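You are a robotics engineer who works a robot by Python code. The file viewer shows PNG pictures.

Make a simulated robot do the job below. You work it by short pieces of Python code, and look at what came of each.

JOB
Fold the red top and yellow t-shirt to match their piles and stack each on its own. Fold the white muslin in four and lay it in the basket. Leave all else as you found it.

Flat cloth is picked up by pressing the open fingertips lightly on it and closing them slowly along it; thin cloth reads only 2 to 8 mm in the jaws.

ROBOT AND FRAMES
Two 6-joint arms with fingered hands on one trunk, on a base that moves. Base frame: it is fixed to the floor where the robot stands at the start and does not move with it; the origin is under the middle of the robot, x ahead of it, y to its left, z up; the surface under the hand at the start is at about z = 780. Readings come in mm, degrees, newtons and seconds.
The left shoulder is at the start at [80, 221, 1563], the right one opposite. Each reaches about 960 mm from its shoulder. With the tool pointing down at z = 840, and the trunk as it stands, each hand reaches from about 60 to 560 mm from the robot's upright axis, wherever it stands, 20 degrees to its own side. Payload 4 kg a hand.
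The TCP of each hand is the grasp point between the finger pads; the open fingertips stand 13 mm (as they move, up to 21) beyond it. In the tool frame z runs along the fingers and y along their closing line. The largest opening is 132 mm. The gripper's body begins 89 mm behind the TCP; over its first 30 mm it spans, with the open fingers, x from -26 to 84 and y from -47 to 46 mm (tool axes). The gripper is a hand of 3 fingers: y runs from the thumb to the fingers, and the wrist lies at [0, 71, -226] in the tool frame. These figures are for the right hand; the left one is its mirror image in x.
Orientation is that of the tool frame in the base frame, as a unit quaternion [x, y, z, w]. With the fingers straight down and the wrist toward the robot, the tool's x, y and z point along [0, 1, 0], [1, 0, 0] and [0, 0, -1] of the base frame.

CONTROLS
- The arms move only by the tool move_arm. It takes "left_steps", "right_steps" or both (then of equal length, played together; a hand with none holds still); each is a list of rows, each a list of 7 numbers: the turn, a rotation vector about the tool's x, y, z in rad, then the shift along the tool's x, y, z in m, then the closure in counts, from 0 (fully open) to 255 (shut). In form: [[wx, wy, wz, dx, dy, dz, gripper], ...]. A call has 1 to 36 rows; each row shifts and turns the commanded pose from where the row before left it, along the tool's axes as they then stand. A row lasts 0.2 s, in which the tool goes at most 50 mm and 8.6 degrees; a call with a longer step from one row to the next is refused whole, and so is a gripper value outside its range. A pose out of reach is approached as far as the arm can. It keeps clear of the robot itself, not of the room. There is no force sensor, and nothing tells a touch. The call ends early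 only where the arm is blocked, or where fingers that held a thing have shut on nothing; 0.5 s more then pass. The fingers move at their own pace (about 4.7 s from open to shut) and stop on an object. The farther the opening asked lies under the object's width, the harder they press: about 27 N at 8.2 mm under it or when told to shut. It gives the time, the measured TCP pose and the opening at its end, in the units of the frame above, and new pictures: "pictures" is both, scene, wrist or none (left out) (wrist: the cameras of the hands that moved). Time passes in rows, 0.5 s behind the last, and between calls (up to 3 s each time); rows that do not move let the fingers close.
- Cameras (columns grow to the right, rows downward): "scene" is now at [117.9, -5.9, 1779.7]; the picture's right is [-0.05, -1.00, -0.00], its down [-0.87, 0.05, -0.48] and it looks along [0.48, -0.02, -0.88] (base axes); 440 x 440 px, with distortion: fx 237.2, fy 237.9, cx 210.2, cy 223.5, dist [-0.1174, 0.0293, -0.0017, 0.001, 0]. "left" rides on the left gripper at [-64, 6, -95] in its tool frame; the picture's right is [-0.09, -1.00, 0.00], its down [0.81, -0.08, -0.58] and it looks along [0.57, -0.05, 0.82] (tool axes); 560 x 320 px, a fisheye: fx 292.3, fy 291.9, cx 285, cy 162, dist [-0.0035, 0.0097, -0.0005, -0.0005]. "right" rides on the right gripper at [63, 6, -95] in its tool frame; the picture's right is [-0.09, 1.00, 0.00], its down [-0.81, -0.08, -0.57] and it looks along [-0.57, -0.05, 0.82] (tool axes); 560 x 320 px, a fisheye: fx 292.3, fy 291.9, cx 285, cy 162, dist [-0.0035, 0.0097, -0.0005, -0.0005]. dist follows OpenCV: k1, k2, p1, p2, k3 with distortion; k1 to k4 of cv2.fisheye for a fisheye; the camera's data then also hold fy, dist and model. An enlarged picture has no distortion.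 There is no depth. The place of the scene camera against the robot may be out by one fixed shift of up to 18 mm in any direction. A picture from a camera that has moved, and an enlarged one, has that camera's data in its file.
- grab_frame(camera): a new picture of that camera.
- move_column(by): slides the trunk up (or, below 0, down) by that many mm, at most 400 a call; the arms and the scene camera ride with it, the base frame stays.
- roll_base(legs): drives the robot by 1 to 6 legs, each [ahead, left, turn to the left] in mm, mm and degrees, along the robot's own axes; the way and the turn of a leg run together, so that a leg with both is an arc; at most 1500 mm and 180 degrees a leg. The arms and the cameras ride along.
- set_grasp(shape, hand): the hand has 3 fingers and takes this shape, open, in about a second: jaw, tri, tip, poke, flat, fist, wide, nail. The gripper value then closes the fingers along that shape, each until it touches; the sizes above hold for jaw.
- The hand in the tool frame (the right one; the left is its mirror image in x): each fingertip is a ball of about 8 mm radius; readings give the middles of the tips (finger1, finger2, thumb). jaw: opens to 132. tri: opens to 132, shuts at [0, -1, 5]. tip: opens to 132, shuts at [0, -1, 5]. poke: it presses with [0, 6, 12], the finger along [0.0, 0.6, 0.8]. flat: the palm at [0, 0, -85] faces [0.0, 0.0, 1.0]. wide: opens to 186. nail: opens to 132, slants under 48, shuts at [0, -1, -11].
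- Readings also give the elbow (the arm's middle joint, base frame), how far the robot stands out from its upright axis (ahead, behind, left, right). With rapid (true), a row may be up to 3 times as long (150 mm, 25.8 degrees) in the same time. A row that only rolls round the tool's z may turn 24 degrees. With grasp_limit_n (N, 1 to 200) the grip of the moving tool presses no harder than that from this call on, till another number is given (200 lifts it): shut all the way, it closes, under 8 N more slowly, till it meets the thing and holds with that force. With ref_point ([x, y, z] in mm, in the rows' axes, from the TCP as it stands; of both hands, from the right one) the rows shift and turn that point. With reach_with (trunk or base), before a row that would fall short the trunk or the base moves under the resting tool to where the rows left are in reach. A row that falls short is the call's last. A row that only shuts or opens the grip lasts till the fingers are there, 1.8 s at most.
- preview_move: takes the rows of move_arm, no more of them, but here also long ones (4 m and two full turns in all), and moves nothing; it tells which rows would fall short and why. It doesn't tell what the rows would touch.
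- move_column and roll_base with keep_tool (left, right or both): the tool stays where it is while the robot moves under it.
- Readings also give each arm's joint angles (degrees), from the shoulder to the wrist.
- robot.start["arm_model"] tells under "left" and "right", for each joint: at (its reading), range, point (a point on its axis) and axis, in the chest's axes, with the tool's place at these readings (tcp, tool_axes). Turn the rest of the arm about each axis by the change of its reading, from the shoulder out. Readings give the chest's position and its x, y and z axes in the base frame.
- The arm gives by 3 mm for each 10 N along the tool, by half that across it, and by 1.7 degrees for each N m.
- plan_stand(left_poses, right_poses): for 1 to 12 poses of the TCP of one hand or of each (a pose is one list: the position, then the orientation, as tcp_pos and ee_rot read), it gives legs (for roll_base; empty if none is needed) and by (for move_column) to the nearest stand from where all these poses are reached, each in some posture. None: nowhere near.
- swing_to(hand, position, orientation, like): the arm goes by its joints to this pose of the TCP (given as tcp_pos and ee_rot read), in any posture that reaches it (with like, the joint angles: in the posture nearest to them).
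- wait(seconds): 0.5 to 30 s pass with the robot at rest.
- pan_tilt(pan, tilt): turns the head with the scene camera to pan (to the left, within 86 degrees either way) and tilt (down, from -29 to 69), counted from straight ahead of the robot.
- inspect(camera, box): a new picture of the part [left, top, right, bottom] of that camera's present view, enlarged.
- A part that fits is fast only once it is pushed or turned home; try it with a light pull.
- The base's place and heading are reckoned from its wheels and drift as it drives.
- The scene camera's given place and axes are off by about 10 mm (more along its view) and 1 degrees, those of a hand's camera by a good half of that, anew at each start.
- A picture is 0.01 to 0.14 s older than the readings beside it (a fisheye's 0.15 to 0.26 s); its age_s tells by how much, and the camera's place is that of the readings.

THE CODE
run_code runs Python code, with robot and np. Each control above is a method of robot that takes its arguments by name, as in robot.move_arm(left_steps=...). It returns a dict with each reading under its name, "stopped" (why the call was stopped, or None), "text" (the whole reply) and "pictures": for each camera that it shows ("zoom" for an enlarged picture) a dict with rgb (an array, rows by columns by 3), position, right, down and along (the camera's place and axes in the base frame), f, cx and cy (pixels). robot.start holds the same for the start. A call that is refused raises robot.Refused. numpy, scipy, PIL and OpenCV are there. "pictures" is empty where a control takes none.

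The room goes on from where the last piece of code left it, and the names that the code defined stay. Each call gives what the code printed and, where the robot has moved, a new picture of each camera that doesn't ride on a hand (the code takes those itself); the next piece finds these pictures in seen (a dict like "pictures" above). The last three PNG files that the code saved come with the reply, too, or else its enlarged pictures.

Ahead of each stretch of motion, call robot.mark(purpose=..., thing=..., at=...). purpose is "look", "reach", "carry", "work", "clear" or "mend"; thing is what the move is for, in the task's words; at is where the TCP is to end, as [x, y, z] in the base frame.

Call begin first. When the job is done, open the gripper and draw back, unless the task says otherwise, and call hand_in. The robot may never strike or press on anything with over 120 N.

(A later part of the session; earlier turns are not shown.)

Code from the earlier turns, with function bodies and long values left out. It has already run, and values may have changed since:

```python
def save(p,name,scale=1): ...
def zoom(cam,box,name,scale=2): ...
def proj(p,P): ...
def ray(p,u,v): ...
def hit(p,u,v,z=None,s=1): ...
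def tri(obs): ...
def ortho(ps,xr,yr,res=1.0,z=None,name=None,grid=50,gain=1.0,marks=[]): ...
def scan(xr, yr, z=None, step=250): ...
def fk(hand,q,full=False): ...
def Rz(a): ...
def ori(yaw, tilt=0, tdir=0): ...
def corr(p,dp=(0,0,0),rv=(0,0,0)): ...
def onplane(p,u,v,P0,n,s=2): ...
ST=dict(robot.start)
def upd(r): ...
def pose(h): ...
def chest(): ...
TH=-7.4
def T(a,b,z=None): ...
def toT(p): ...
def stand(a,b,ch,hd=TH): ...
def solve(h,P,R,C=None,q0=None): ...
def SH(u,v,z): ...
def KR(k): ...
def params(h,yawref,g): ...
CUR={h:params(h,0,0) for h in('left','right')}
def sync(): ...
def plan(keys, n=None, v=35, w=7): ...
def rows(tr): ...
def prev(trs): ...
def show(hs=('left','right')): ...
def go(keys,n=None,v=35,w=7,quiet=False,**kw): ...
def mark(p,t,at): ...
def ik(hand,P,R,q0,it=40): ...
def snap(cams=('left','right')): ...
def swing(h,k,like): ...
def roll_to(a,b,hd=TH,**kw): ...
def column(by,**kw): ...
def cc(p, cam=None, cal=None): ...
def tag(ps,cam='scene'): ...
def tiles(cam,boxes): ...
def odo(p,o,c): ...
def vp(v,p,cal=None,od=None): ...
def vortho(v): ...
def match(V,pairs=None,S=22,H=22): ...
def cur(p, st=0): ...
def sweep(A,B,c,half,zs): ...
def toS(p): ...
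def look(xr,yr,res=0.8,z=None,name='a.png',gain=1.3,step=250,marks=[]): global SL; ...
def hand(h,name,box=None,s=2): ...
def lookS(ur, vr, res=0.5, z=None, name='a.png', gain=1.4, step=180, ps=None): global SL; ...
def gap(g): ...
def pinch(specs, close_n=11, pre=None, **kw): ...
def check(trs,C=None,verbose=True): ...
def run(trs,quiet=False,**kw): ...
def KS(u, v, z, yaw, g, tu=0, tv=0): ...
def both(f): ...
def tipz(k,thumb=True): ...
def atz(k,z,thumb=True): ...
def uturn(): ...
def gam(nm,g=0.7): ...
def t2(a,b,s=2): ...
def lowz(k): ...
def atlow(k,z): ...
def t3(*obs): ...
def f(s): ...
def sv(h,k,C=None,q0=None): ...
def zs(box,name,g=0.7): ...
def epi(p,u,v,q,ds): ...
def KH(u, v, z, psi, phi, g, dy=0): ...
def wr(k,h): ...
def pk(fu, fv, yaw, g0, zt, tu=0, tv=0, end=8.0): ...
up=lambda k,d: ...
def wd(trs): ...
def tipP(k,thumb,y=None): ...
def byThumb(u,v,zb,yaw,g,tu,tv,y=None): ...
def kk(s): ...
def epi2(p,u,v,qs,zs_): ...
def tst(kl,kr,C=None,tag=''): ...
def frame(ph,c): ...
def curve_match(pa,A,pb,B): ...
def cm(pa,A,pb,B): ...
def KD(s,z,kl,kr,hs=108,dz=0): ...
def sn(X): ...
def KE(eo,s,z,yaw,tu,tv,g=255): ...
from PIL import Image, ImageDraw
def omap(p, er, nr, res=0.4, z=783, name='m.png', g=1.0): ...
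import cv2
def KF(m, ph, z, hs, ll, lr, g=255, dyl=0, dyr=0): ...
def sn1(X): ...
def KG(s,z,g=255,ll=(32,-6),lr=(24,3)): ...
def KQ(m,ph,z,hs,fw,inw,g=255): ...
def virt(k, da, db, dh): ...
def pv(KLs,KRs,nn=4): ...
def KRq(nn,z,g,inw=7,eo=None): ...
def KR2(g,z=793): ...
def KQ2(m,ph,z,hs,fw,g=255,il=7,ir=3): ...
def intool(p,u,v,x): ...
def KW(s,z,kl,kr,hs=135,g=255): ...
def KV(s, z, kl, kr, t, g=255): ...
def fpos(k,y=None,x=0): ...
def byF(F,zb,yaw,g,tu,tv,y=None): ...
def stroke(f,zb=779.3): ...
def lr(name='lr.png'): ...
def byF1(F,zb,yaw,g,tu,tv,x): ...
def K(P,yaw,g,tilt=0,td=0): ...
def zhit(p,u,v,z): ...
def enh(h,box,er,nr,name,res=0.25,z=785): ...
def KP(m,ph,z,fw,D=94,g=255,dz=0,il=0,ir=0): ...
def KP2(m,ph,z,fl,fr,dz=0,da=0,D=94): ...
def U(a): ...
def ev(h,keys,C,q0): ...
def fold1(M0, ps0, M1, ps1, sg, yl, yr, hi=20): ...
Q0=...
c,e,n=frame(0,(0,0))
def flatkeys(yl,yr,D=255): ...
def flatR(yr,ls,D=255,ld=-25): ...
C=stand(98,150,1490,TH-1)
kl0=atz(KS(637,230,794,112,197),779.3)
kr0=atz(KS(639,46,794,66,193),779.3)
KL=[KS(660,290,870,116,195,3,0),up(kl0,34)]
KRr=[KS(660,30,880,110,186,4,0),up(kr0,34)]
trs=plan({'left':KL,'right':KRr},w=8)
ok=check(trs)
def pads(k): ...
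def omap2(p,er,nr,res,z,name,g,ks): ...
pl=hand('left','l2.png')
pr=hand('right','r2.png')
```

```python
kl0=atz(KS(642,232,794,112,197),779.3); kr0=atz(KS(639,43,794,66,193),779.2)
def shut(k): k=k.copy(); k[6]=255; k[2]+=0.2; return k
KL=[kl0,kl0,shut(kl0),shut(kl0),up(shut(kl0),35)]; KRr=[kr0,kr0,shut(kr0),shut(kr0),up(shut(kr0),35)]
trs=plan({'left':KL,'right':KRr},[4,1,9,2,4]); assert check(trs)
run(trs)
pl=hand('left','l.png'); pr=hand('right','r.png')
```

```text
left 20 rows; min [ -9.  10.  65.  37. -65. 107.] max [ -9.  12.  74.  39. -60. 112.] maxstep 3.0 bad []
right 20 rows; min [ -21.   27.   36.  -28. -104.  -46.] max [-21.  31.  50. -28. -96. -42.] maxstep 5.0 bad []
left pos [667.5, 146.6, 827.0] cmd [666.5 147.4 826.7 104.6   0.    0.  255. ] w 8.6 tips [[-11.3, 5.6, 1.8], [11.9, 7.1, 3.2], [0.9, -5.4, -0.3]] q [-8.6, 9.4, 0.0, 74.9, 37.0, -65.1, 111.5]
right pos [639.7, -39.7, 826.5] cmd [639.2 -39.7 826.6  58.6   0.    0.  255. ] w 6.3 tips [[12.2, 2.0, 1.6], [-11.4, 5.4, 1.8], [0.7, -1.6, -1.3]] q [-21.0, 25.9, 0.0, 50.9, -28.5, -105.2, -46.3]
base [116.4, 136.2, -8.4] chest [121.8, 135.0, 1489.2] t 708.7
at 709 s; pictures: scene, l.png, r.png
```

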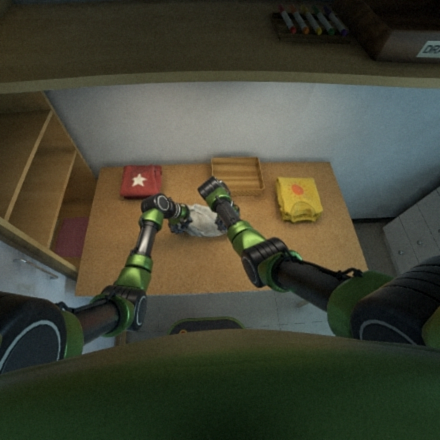

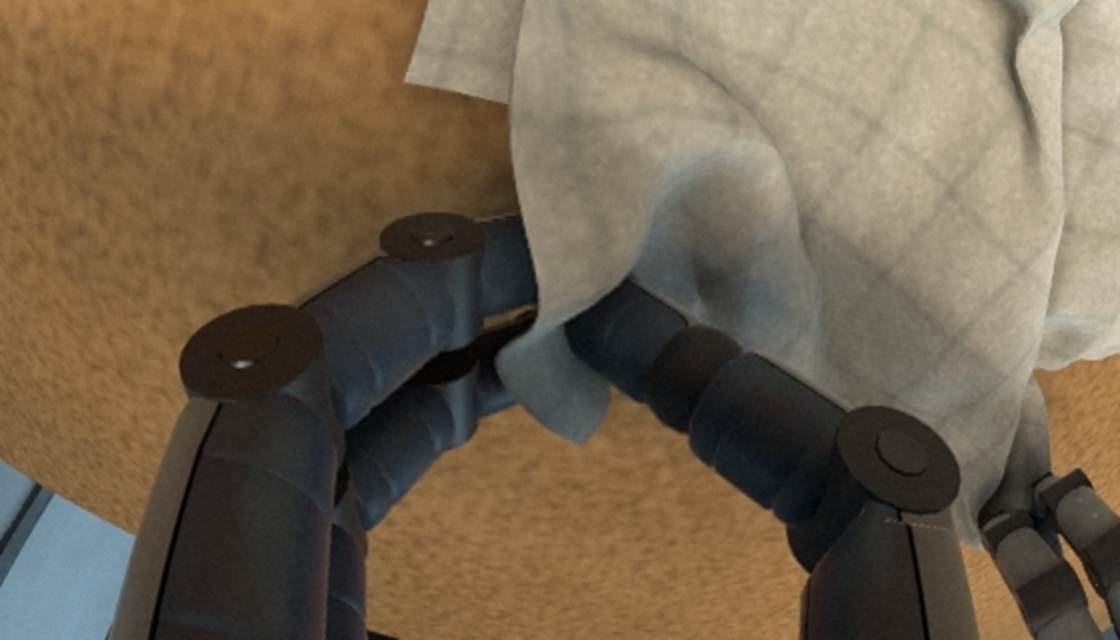

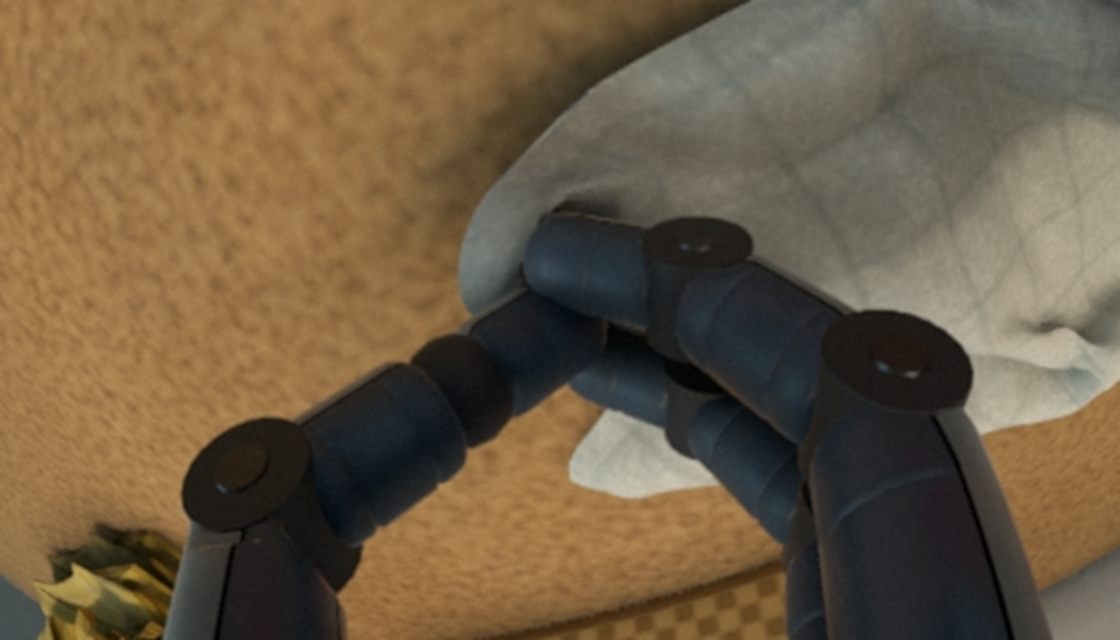

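```python
def KFl(m,ph,z,D,yl,yr,ll,lr_,g=255):
    m=np.array(m,float)
    return KS(*(m+D/2*U(ph)),z,yl,g,*(ll*U(-15))),KS(*(m-D/2*U(ph)),z,yr,g,*(lr_*U(15)))
ks2=[KFl((665,138),85,920,210,108,62,18,24),KFl((710,132),74,1040,228,102,52,36,44),KFl((745,122),66,1125,236,98,46,50,55)]
trs=plan({'left':[k[0] for k in ks2],'right':[k[1] for k in ks2]},[5,6,5]); ok=check(trs); print(wd(trs).min()); assert ok
mark('mend','white muslin',ks2[-1][1])
run(trs)
pl=hand('left','l.png'); pr=hand('right','r.png')
zS=zs([130,140,300,310],'s.png',1.0)
```

```text
left 16 rows; min [ -9.   4.  74.  37. -68.  83.] max [ -3.  13. 103.  53. -65. 111.] maxstep 5.0 bad []
right 16 rows; min [ -21.    5.   50.  -29. -107.  -46.] max [ -13.   27.  121.  -19. -104.  -33.] maxstep 9.0 bad []
197.0
left pos [816.4, 124.9, 1125.3] cmd [ 816.   125.8 1125.    90.6   46.2  -19.1  255. ] w 8.2 tips [[-11.3, 5.6, 1.8], [11.9, 7.1, 3.2], [0.9, -5.4, -0.3]] q [-2.9, 12.4, 0.0, 104.1, 53.0, -64.9, 83.6]
right pos [693.3, -75.9, 1125.6] cmd [ 693.   -75.7 1125.    38.6   54.5    7.3  255. ] w 5.1 tips [[12.2, 2.0, 1.6], [-12.0, 3.6, 2.3], [0.2, -1.1, -0.8]] q [-13.6, 6.8, 0.0, 121.9, -19.4, -107.4, -33.1]
base [116.4, 136.2, -8.4] chest [121.3, 134.8, 1489.2] t 712.4
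at 714 s; pictures: scene, l.png, r.png, s.png
```

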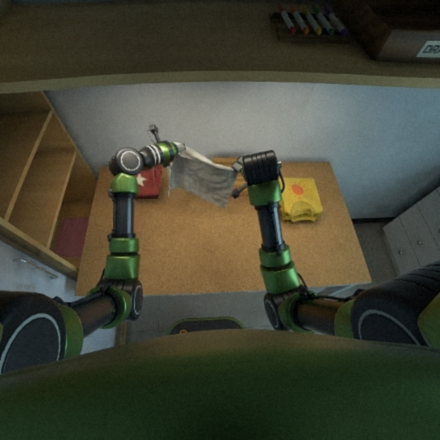

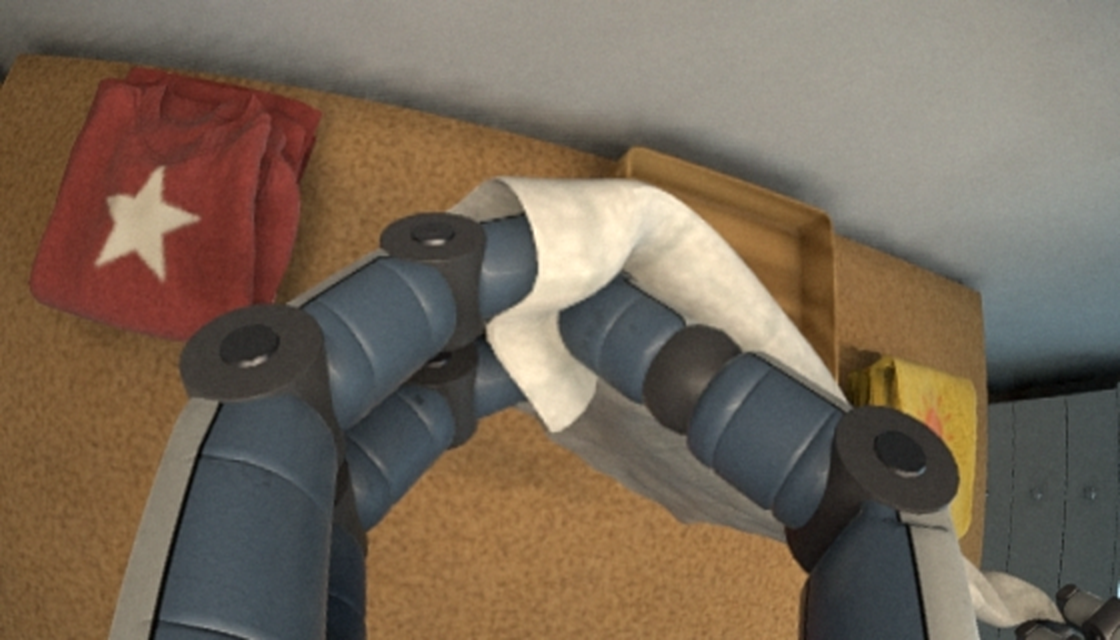

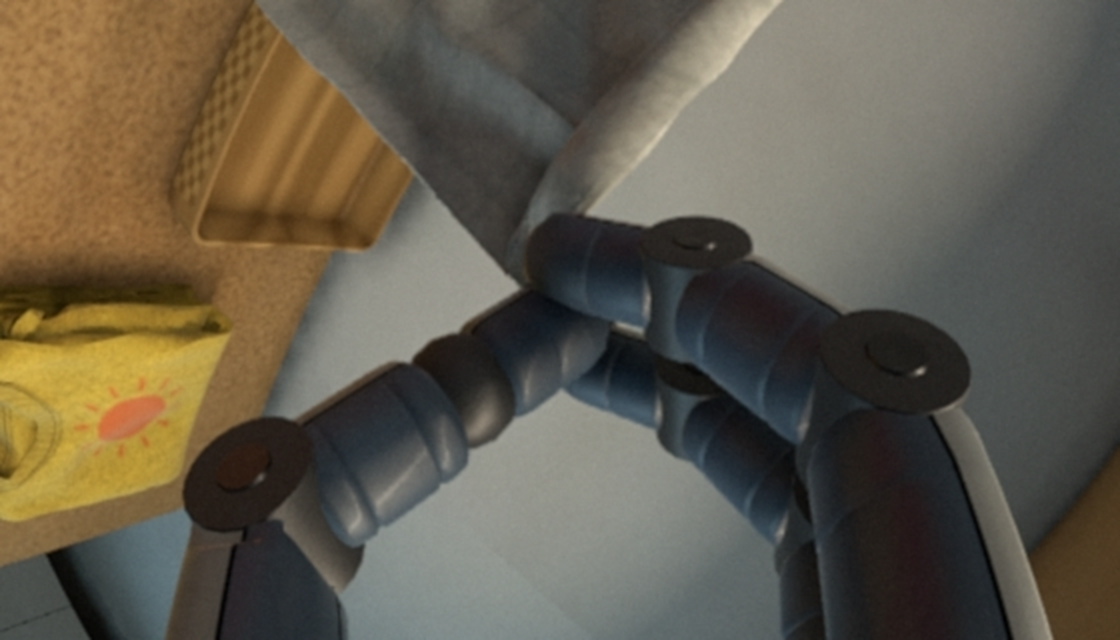

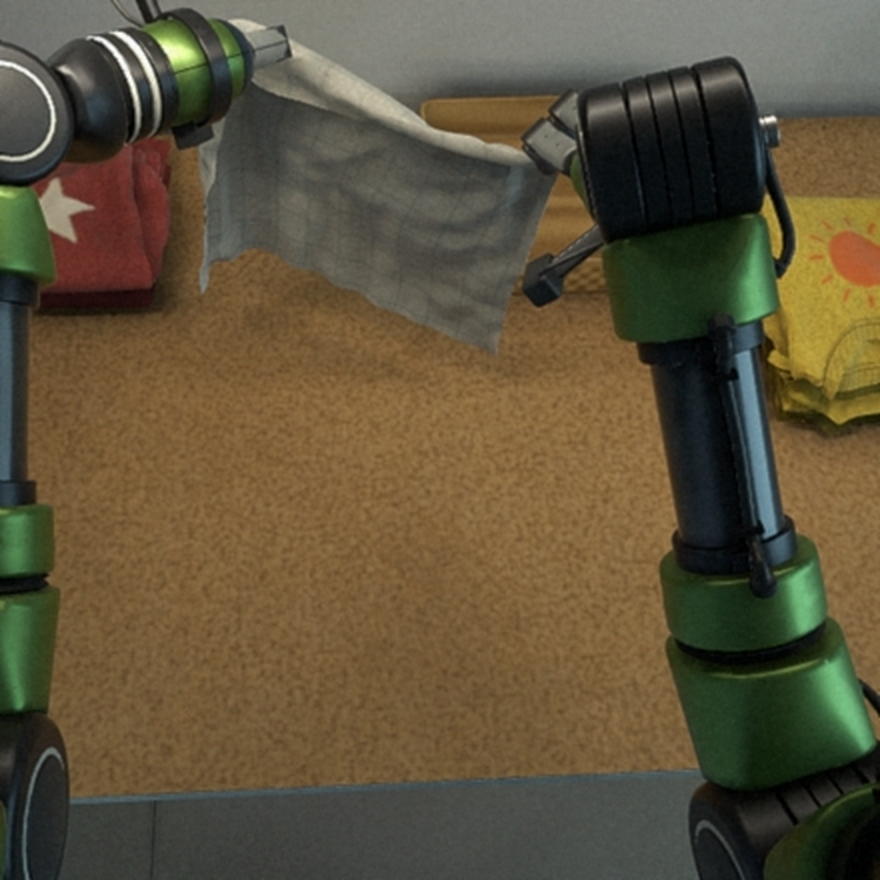

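```python
Mf=np.array([610,185.]); d=U(155)
ks2=[KFl(Mf-95*d,65,1040,238,98,45,44,52),KFl(Mf-20*d,65,935,241,97,45,34,44),KFl(Mf+70*d,65,845,243,96,45,24,36),KFl(Mf+130*d,65,812,243,95,45,17,31),KFl(Mf+150*d,65,804,243,95,45,15,30)]
trs=plan({'left':[k[0] for k in ks2],'right':[k[1] for k in ks2]},[4,5,5,4,2]); ok=check(trs); print(wd(trs).min(),lowz(ks2[-1][0]),lowz(ks2[-1][1])); assert ok
mark('mend','white muslin',ks2[-1][1])
run(trs)
pl=hand('left','l.png'); pr=hand('right','r.png')
zS=zs([140,170,280,310],'s.png',1.0)
```

```text
left 20 rows; min [ -3. -12.  91.  48. -80.  66.] max [ 15.  13. 103.  55. -65.  83.] maxstep 2.0 bad []
right 20 rows; min [ -52.  -12.   94.  -20. -107.  -33.] max [-13.   7. 121. -12. -95.  12.] maxstep 3.0 bad []
307.0 787.5436760917233 788.8985916889676
left pos [567.1, 286.8, 804.2] cmd [567.2 287.9 804.   87.6  13.9  -5.7 255. ] w 7.8 tips [[-12.7, 5.7, 2.6], [11.9, 7.1, 3.2], [0.9, -5.4, -0.3]] q [15.4, -12.0, 0.0, 91.8, 47.6, -79.4, 66.2]
right pos [436.7, 82.6, 805.0] cmd [437.   82.7 804.   37.6  29.7   4.  255. ] w 4.8 tips [[12.2, 2.0, 1.6], [-12.0, 3.6, 2.3], [0.5, -0.8, -2.2]] q [-52.9, -12.4, 0.0, 94.7, -11.4, -98.1, 12.1]
base [116.4, 136.2, -8.4] chest [119.3, 135.4, 1489.2] t 718.7
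at 719 s; pictures: scene, l.png, r.png, s.png
```

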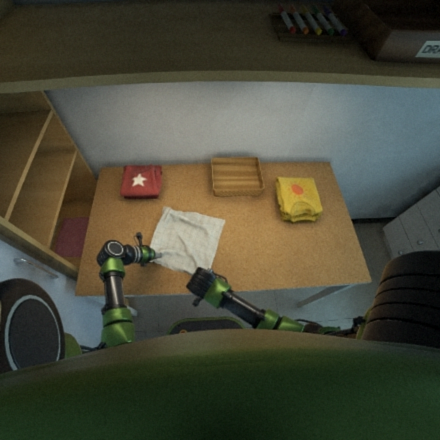

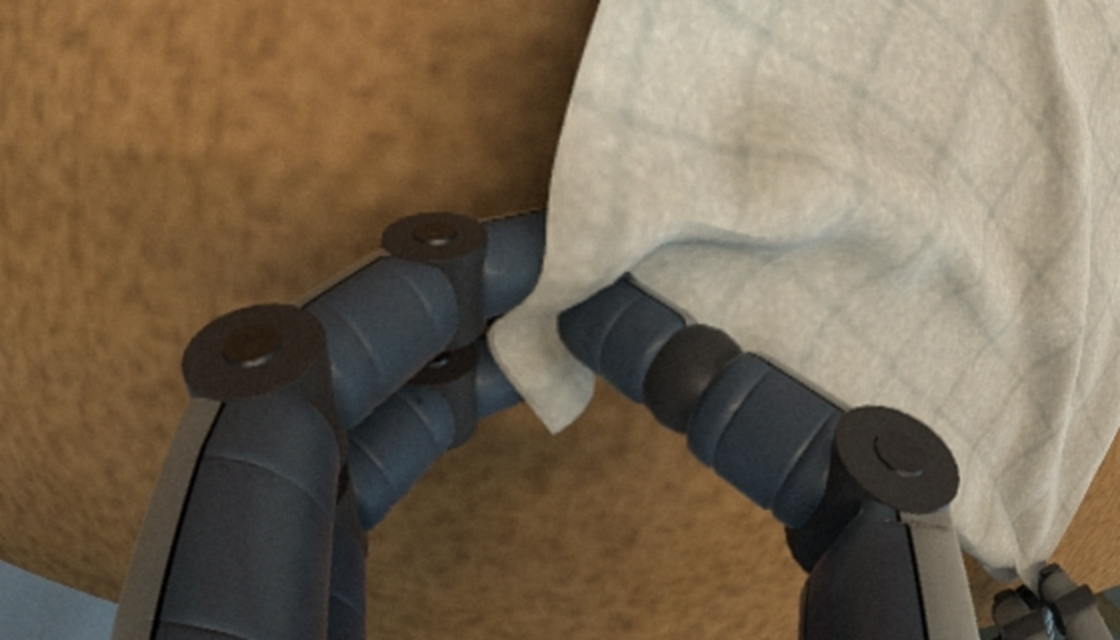

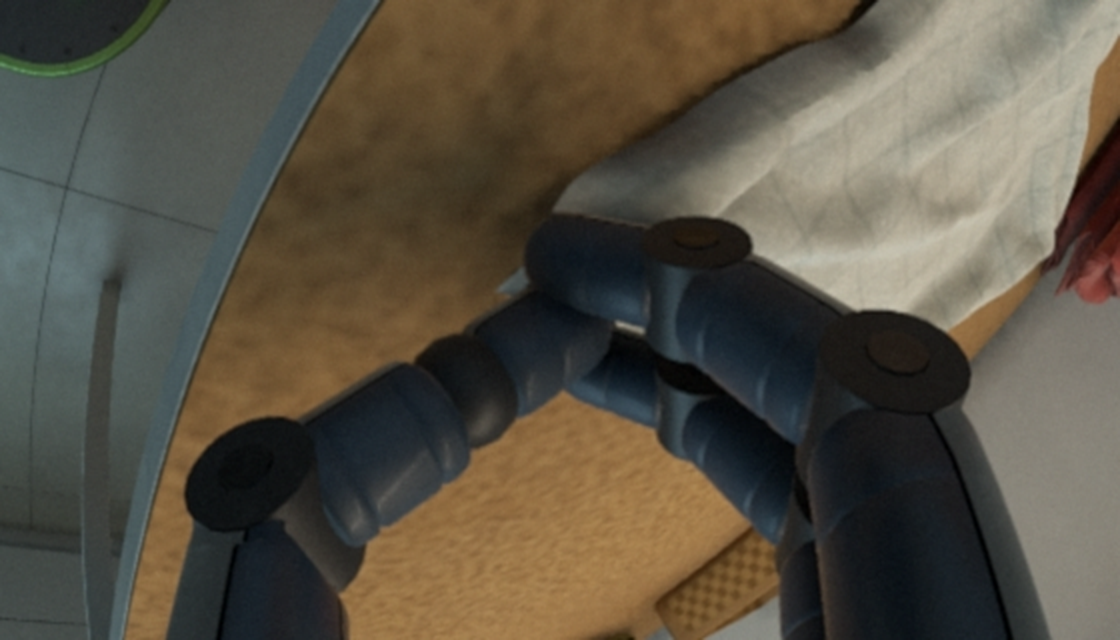

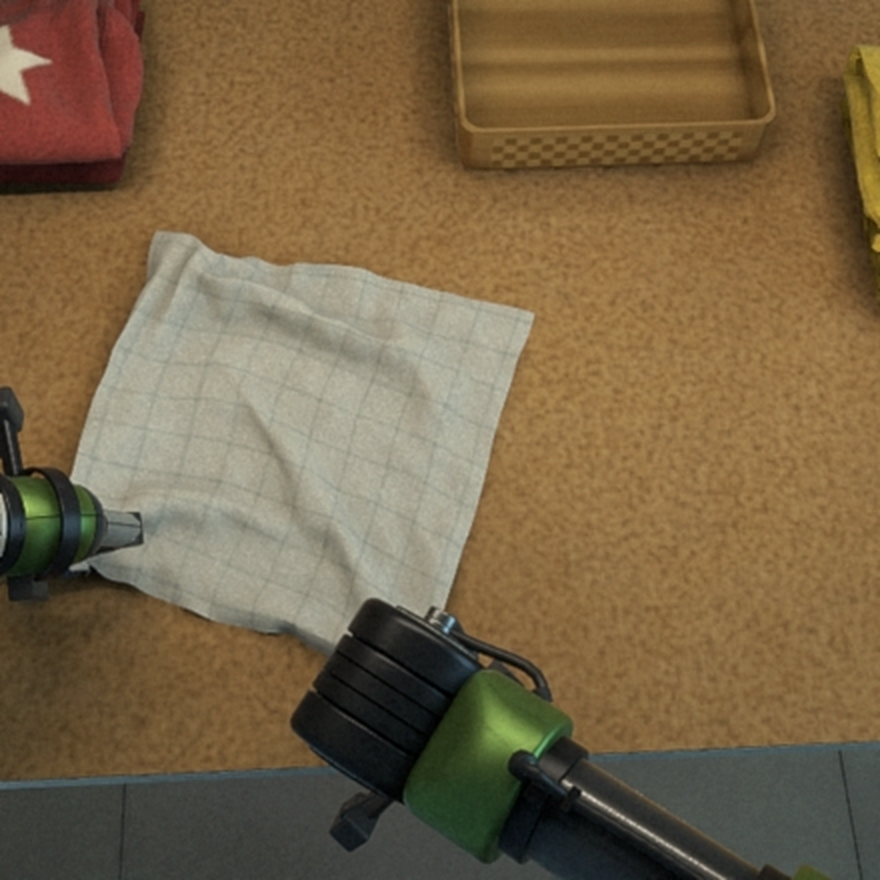

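```python
def enhS(box,er,nr,name,res=0.5,z=783,N=5,k=5):
    ims=[]
    for i in range(N):
        zz=zs(box,'s.png',1.0); ims.append(np.asarray(zz['rgb']).astype(float))
    A=np.mean(ims,0); G=A[...,0]; B=cv2.GaussianBlur(G,(0,0),5)
    Hh=np.clip(0.8*A+40+((cv2.GaussianBlur(G,(0,0),0.8)-B)*k)[...,None],0,255).astype('u1'); z2=dict(zz); z2['rgb']=Hh
    omap(z2,er,nr,res,z,name,1.0); return z2
c,e,n=frame(-19,(600,200))
z2=enhS([145,198,230,283],(-200,200),(-200,200),'m.png',0.42)
print(c,e,n,sn(CUR['left']),sn(CUR['right']))
```

```text
[600. 200.] [0.32556815 0.94551858] [ 0.94551858 -0.32556815] [126.0, -122.0, 804.0] [-116.0, -148.0, 804.0]
at 719 s; pictures: s.png, m.png
```

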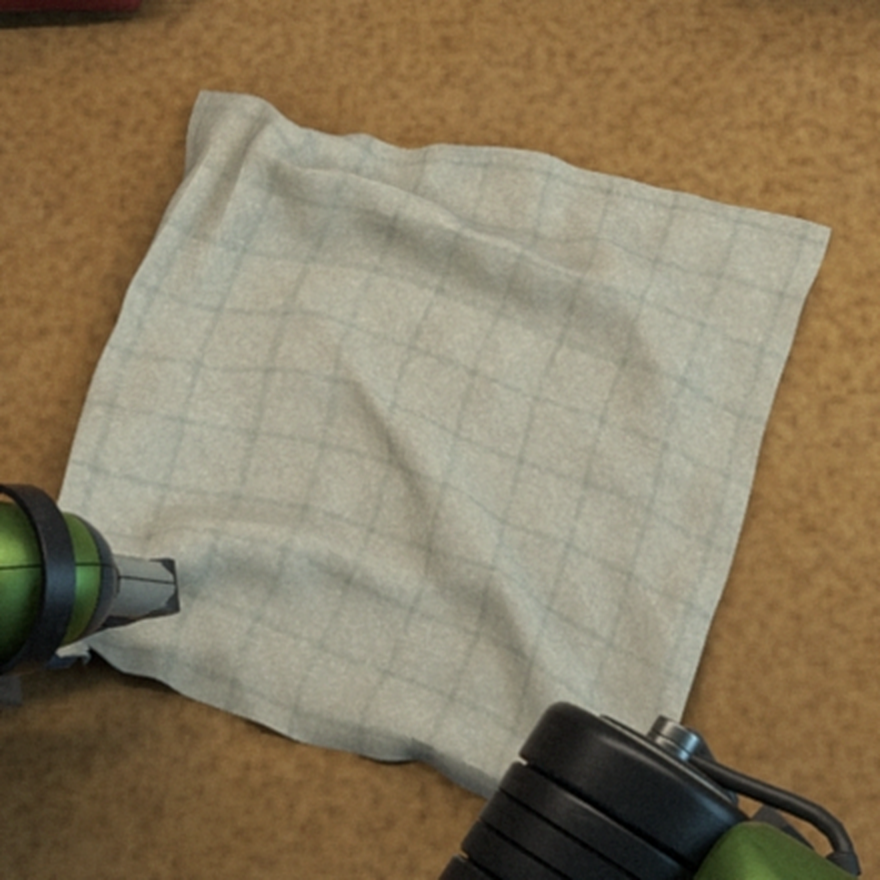

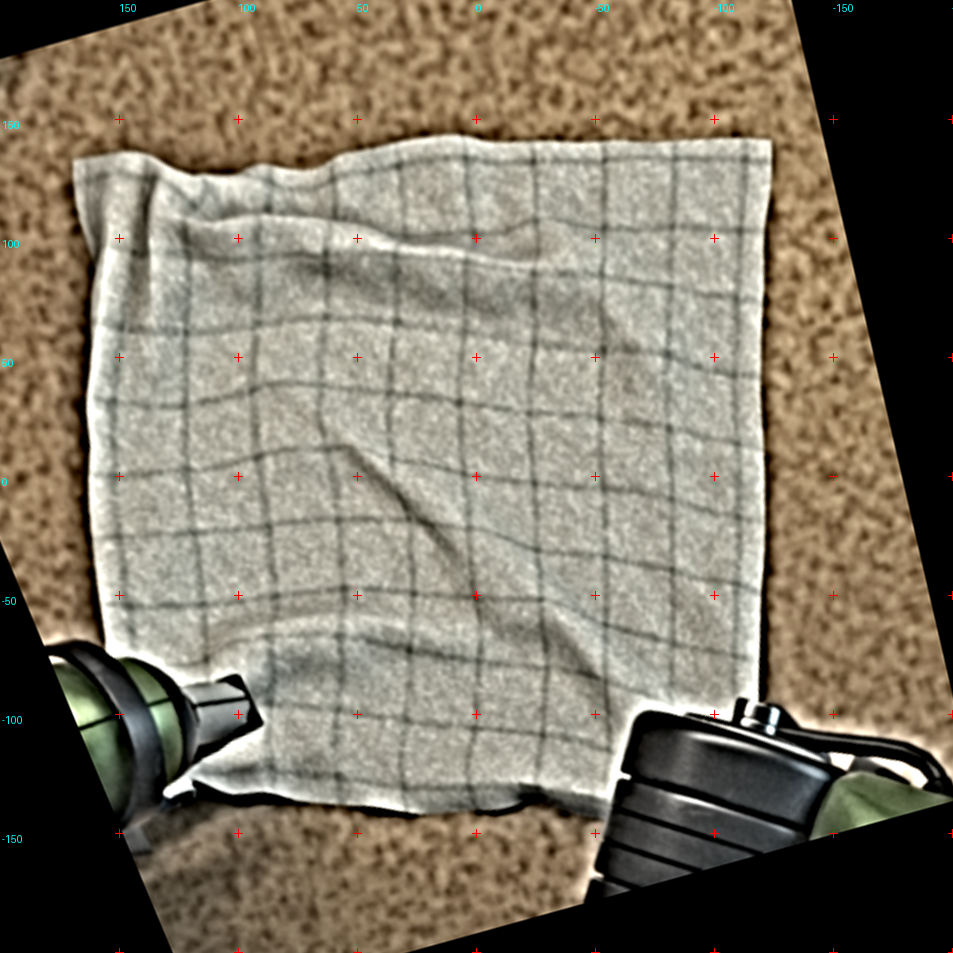

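```python
l0=CUR['left'].copy(); r0=CUR['right'].copy()
l1=l0.copy(); l1[6]=205; l1[2]+=1; r1=r0.copy(); r1[6]=212; r1[2]+=5
l2=up(l1,8); l2[:3]+=SH(*(8*e-22*n),0)-SH(0,0,0); r2=up(r1,25)
kr0=atz(KE(-100,-12,794,161,0,0,182),779.2)
KL=[l1,l2,KE(175,-110,865,115,8,0,190),KE(185,-40,875,142,3,0,182),KE(185,-10,870,158,0,0,182)]
KRr=[r1,r2,KE(-116,-110,865,75,24,3,195),KE(-108,-55,860,120,11,2,185),up(kr0,40)]
trs=plan({'left':KL,'right':KRr},[4,2,4,6,6],w=8); ok=check(trs); print(wd(trs).min()); assert ok
mark('reach','white muslin',kr0)
run(trs)
pl=hand('left','l.png'); pr=hand('right','r.png')
z2=enhS([145,198,230,283],(-200,200),(-200,200),'m.png',0.42)
pl=hand('left','l.png'); pr=hand('right','r.png')
```

```text
left 25 rows; min [  6. -14.  89.  20. -84.  65.] max [ 20.   4. 100.  48. -57. 148.] maxstep 6.0 bad []
right 25 rows; min [ -52.  -13.   87.  -45. -111. -119.] max [-34.  -0. 101. -12. -64.  11.] maxstep 8.0 bad []
288.0
left pos [694.0, 290.8, 870.5] cmd [694.1 291.2 870.  150.6   0.    0.  182. ] w 35.1 tips [[-11.7, 25.9, 4.8], [11.5, 26.6, 5.9], [0.0, -27.8, 5.2]] q [5.8, 3.1, 0.0, 90.0, 19.9, -57.7, 147.9]
right pos [566.3, 36.4, 831.8] cmd [565.5  36.8 831.4 153.6  -0.    0.  182. ] w 37.0 tips [[11.5, 27.3, 4.9], [-12.3, 27.5, 5.3], [0.0, -28.4, 4.0]] q [-34.0, -0.7, 0.0, 87.7, -34.2, -64.2, -119.0]
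base [116.4, 136.2, -8.4] chest [120.7, 135.4, 1489.2] t 724.9
at 725 s; pictures: scene, m.png, l.png, r.png
```

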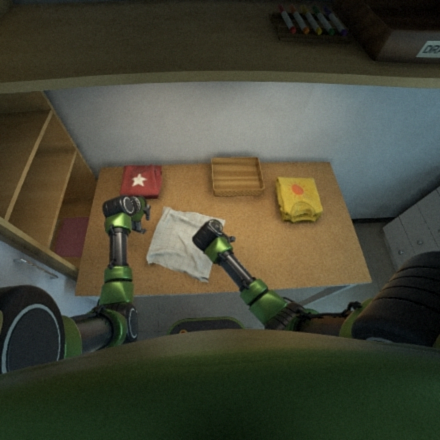

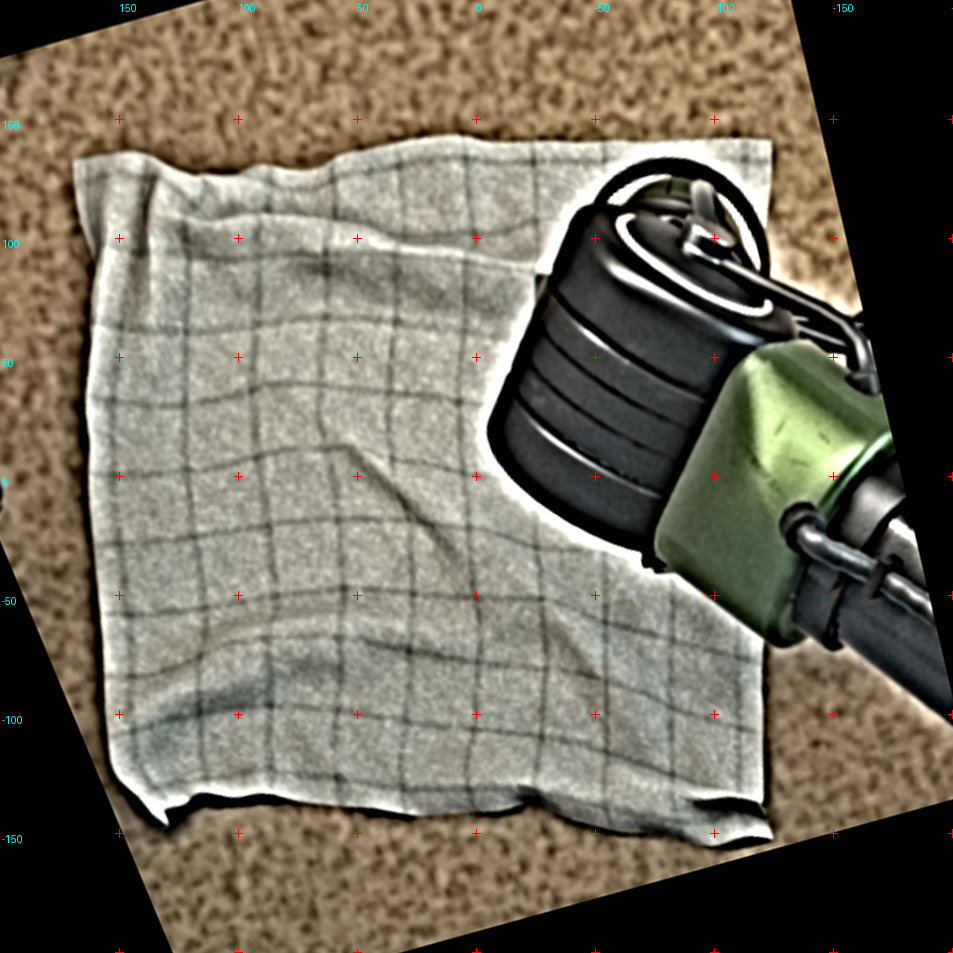

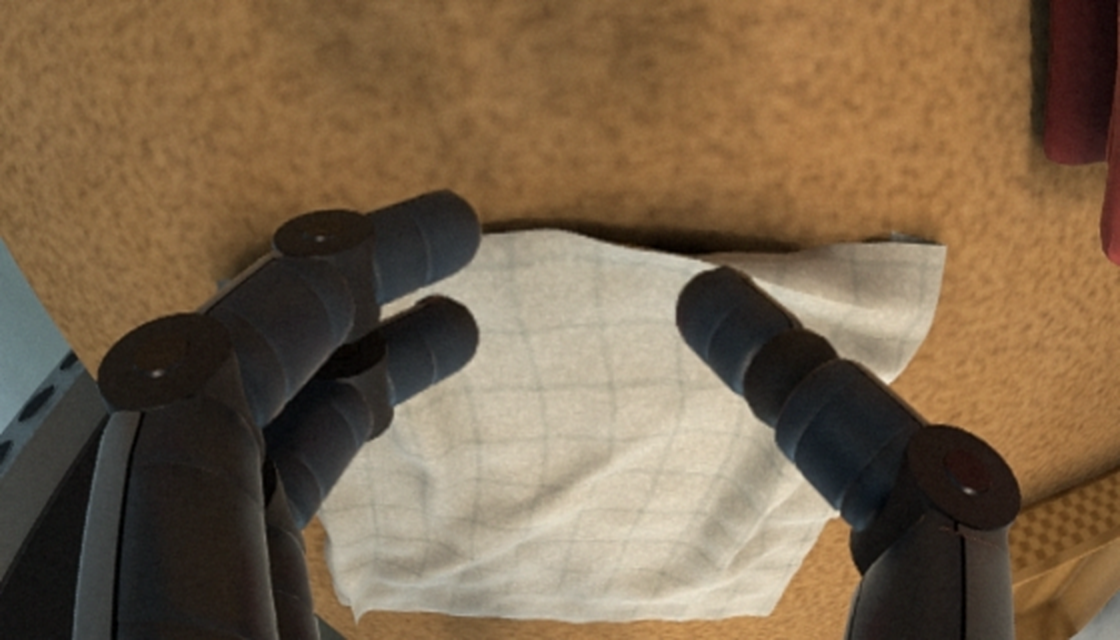

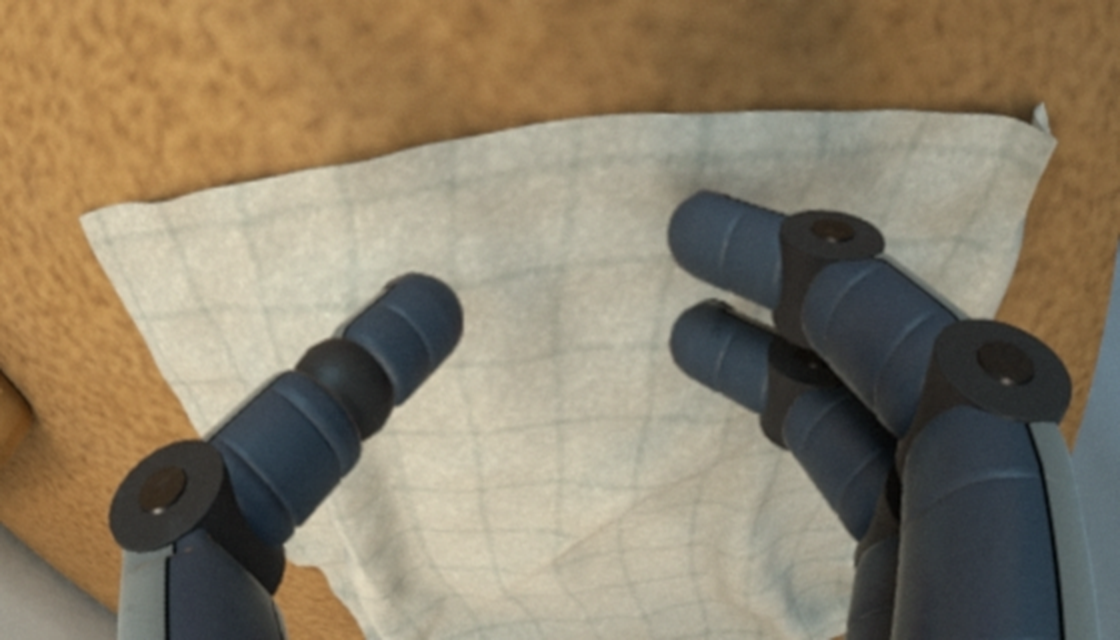

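```python
zr=enh('right',[20,20,540,320],(-150,50),(-170,170),'m.png',0.4,782)
```

```text
at 725 s; pictures: m.png
```

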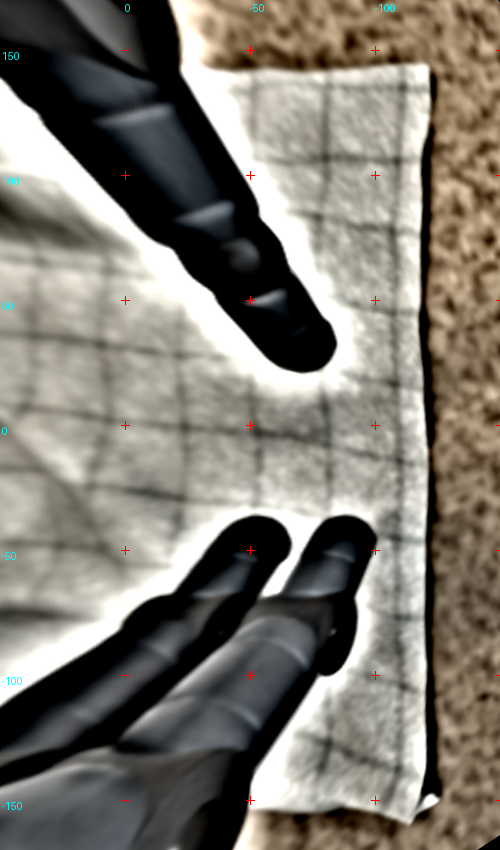

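```python
kr0=atz(KE(-101,-2,794,161,0,0,180),779.2); kr1=shut(kr0)
l0=CUR['left'].copy()
KRr=[kr0,kr0,kr1,kr1,KE(-112,-2,801,161,0,0),KE(-168,-4,803,161,0,0)]
KL=[l0,l0,l0,l0,KE(172,-4,862,160,0,0,180),KE(128,8,838,161,0,0,180)]
trs=plan({'left':KL,'right':KRr},[4,1,9,2,2,6]); assert check(trs); print(wd(trs).min())
mark('work','white muslin',KRr[-1])
run(trs)
z2=enhS([150,198,240,288],(-230,170),(-200,200),'m.png',0.42)
pl=hand('left','l.png'); pr=hand('right','r.png')
```

```text
left 24 rows; min [ -3.   4.  83.  13. -57. 148.] max [  6.   4.  89.  20. -49. 160.] maxstep 3.0 bad []
right 24 rows; min [ -34.   -6.   78.  -36.  -64. -124.] max [ -25.    2.   88.  -32.  -55. -115.] maxstep 3.0 bad []
291.0
left pos [684.7, 231.8, 838.4] cmd [684.8 232.2 838.  153.6   0.    0.  180. ] w 35.1 tips [[-11.7, 25.9, 4.8], [11.5, 26.6, 5.9], [0.0, -27.8, 5.2]] q [-3.2, 3.0, 0.0, 84.6, 12.4, -48.9, 160.3]
right pos [542.9, -27.5, 802.9] cmd [542.5 -27.6 803.  153.6   0.    0.  255. ] w 7.2 tips [[12.2, 5.9, 3.0], [-11.0, 6.7, 3.5], [0.3, -2.7, -0.7]] q [-25.7, -6.7, 0.0, 89.1, -32.5, -55.8, -123.9]
base [116.4, 136.2, -8.4] chest [120.5, 135.1, 1489.2] t 731.8
at 732 s; pictures: scene, m.png, l.png, r.png
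```

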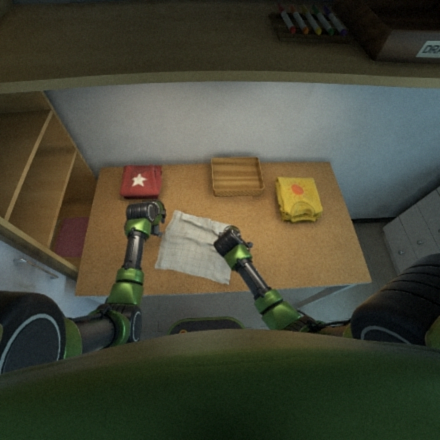

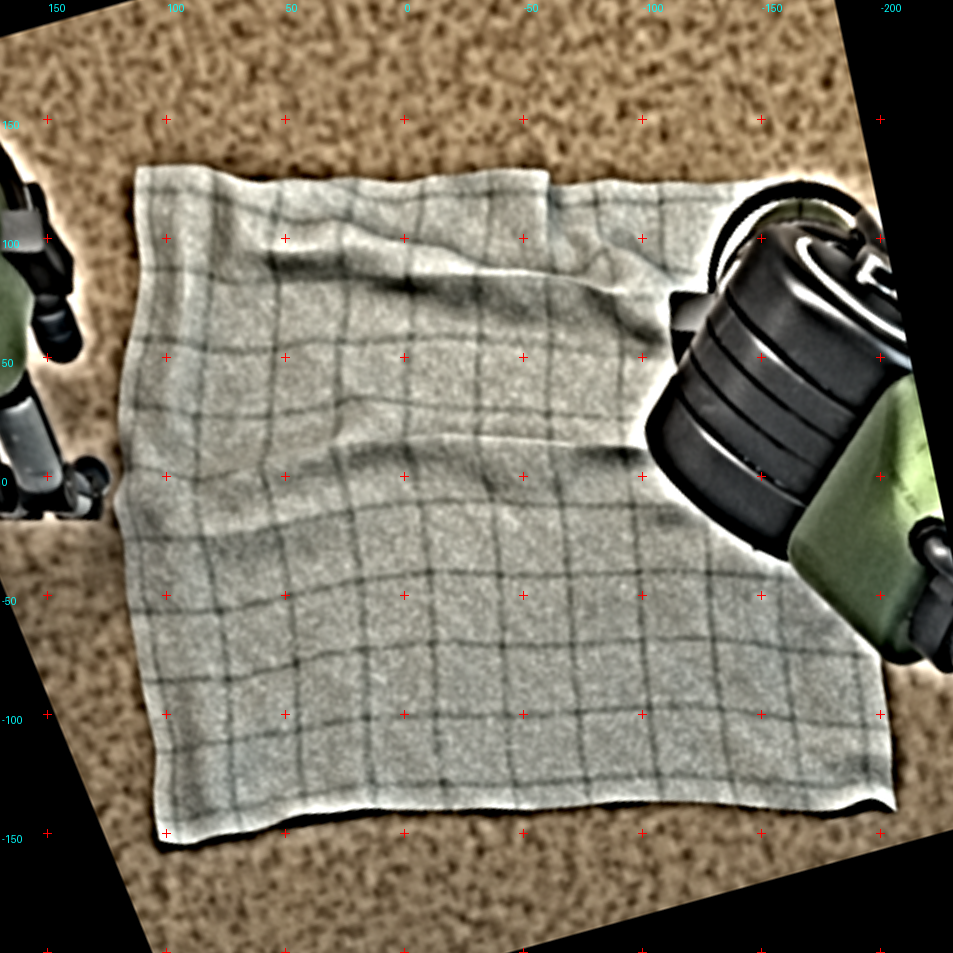

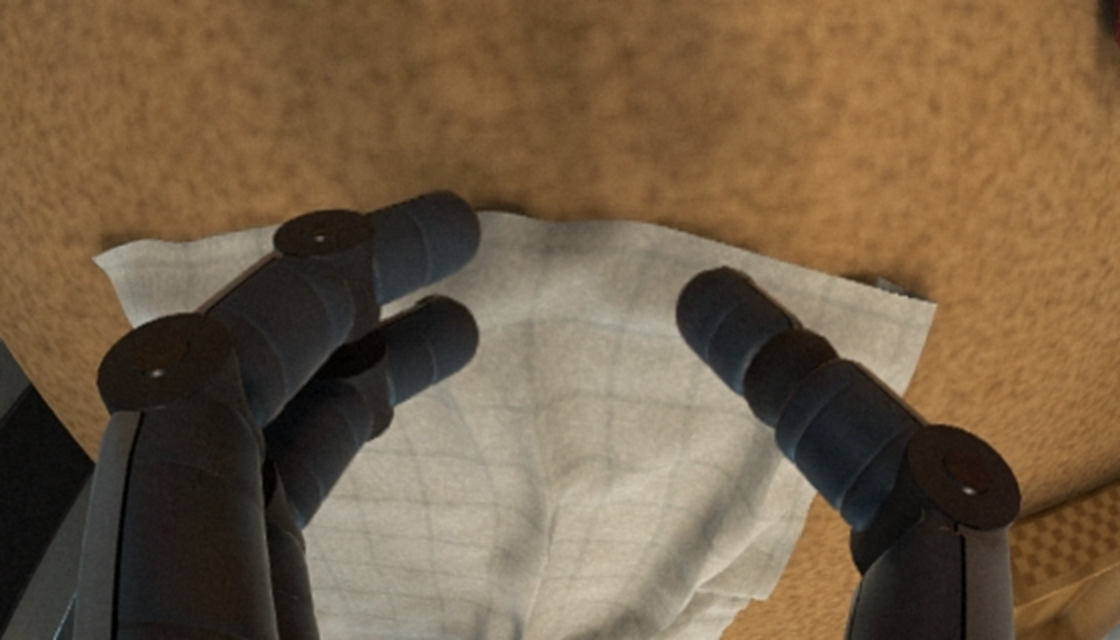

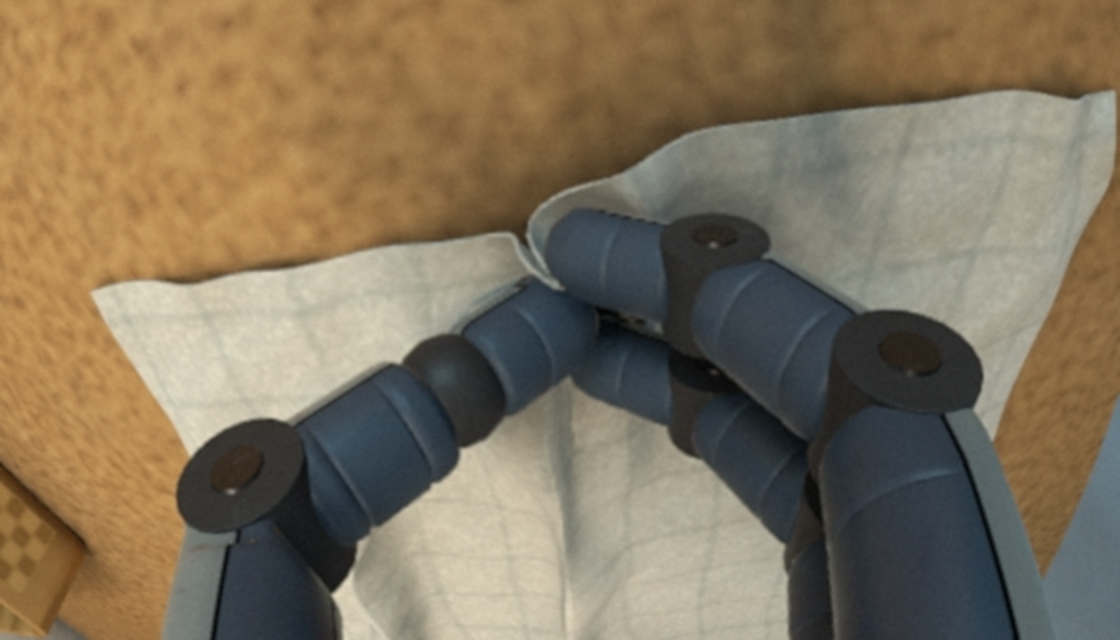

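```python
zl=enh('left',[30,60,520,320],(0,150),(-170,150),'m.png',0.4,782)
```

```text
at 732 s; pictures: m.png
```

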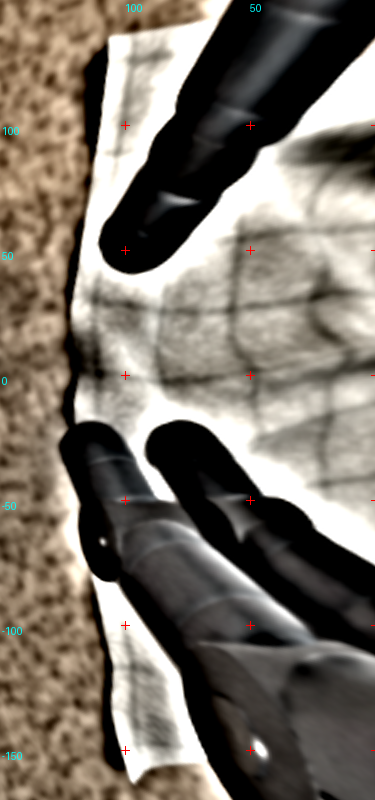

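```python
CP=stand(285,-35,1410,TH+13.6)
for M1,ps in[((665,215),45),((675,225),42),((690,215),40)]:
    M1=np.array(M1,float); n1=U(ps-90)
    tst(KS(*(M1-60*n1),794,ps-180,180),KS(*(M1+60*n1),794,ps+180,180),CP,str((M1,ps)))
    print(pv([virt(KS(*(M1-60*n1),830,ps-180+360,180),187,-185,14.6)],[virt(KS(*(M1+60*n1),830,ps+177,180),187,-185,14.6)],1)[:10] if False else '')
def KA(m,ps,z,D,ln,fw=0,g=255):
    m=np.array(m,float); e1=U(ps); n1=U(ps-90)
    return KS(*(m+D/2*e1),z,ps+90,g,*(ln*n1+[fw,0])),KS(*(m-D/2*e1),z,ps+90,g,*(ln*n1+[fw,0]))
kl0=atz(KE(100,10,794,161,0,0,180),779.2); kl1=shut(kl0); r0=CUR['right'].copy()
m0=(toS(kl1)+toS(r0))/2; print(m0)
M1=np.array([678,220.]); ps=42; n1=U(ps-90)
kA=[KA(m0,68,880,270,4,8),KA(m0+[35,-5],62,968,271,8,14),KA(M1+92*n1,ps+2,966,271,10,12)]
kB=[KA(M1+62*n1,ps,925,271,14,8),KA(M1+10*n1,ps,862,271,20,4),KA(M1-40*n1,ps,820,271,26,0),KA(M1-72*n1,ps,803,271,30,0)]
KL=[up(kl0,18),kl0,kl0,kl1,kl1]+[k[0] for k in kA+kB]; KRr=[r0]*5+[k[1] for k in kA+kB]
trs=plan({'left':KL,'right':KRr},[3,3,1,9,2,5,5,6,3,4,4,3]); print(check(trs),wd(trs).min(),lowz(KL[-1]))
```

```text
(array([665., 215.]), 45) l q[-12, -18, 111, -29, -64, -130] e0.0 w[572.0, 207.0],1020 | r q[-42, 7, 85, -8, -53, -167] e0.0 w[657.0, 122.0],1020 120

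(array([675., 225.]), 42) l q[-9, -17, 110, -26, -62, -137] e0.1 w[582.0, 222.0],1020 | r q[-42, 9, 83, -11, -53, -163] e0.0 w[662.0, 133.0],1020 120

(array([690., 215.]), 40) l q[-10, -15, 108, -26, -62, -137] e0.2 w[597.0, 215.0],1020 | r q[-40, 9, 83, -11, -53, -163] e0.0 w[674.0, 123.0],1020 120

[591.75 166.9 ]
left 48 rows; min [ -7.  -5.  44.  10. -58.  71.] max [ 17.  26. 105.  82. -40. 164.] maxstep 8.0 bad []
right 48 rows; min [ -59.  -14.   44.  -65.  -95. -124.] max [-25.  20. 115. -32. -55. -60.] maxstep 5.0 bad []
True 268.0 786.6698729810778
at 732 s; pictures: none, as the robot has not moved
```

```python
KL=[up(kl0,18),kl0,kl0,kl1,kl1,up(kl1,25)]; KRr=[r0]*5+[up(r0,13)]
trs=plan({'left':KL,'right':KRr},[3,3,1,9,2,3]); assert check(trs,verbose=False)
mark('reach','white muslin',kl1)
r=run(trs)
assert ST['left_opening']>3 if 'left_opening' in ST else True
print([k for k in ST if 'left' in k])
pl=hand('left','l.png')
```

```text
left pos [673.8, 206.0, 816.5] cmd [674.2 206.2 816.6 153.6   0.    0.  255. ] w 8.7 tips [[-12.0, 8.2, 3.2], [12.0, 6.5, 2.9], [-0.4, -4.0, 0.2]] q [-7.3, 3.0, 0.0, 80.9, 9.6, -44.7, 164.8]
right pos [542.7, -27.5, 816.2] cmd [542.5 -27.6 816.  153.6   0.    0.  255. ] w 7.0 tips [[12.2, 5.9, 3.0], [-11.0, 6.7, 3.5], [0.3, -2.7, -0.7]] q [-25.8, -7.1, 0.0, 91.8, -31.7, -57.8, -125.3]
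base [116.4, 136.2, -8.4] chest [120.3, 134.9, 1489.2] t 737.4
['left_tcp_pos', 'left_ee_rot', 'left_gripper_width', 'left_shape', 'left_fingertips', 'left_joint angles', 'left_elbow', 'trunk travel left (down, up)', "left joints allow a turn about the tool's z of"]
at 737 s; pictures: scene, l.png
```

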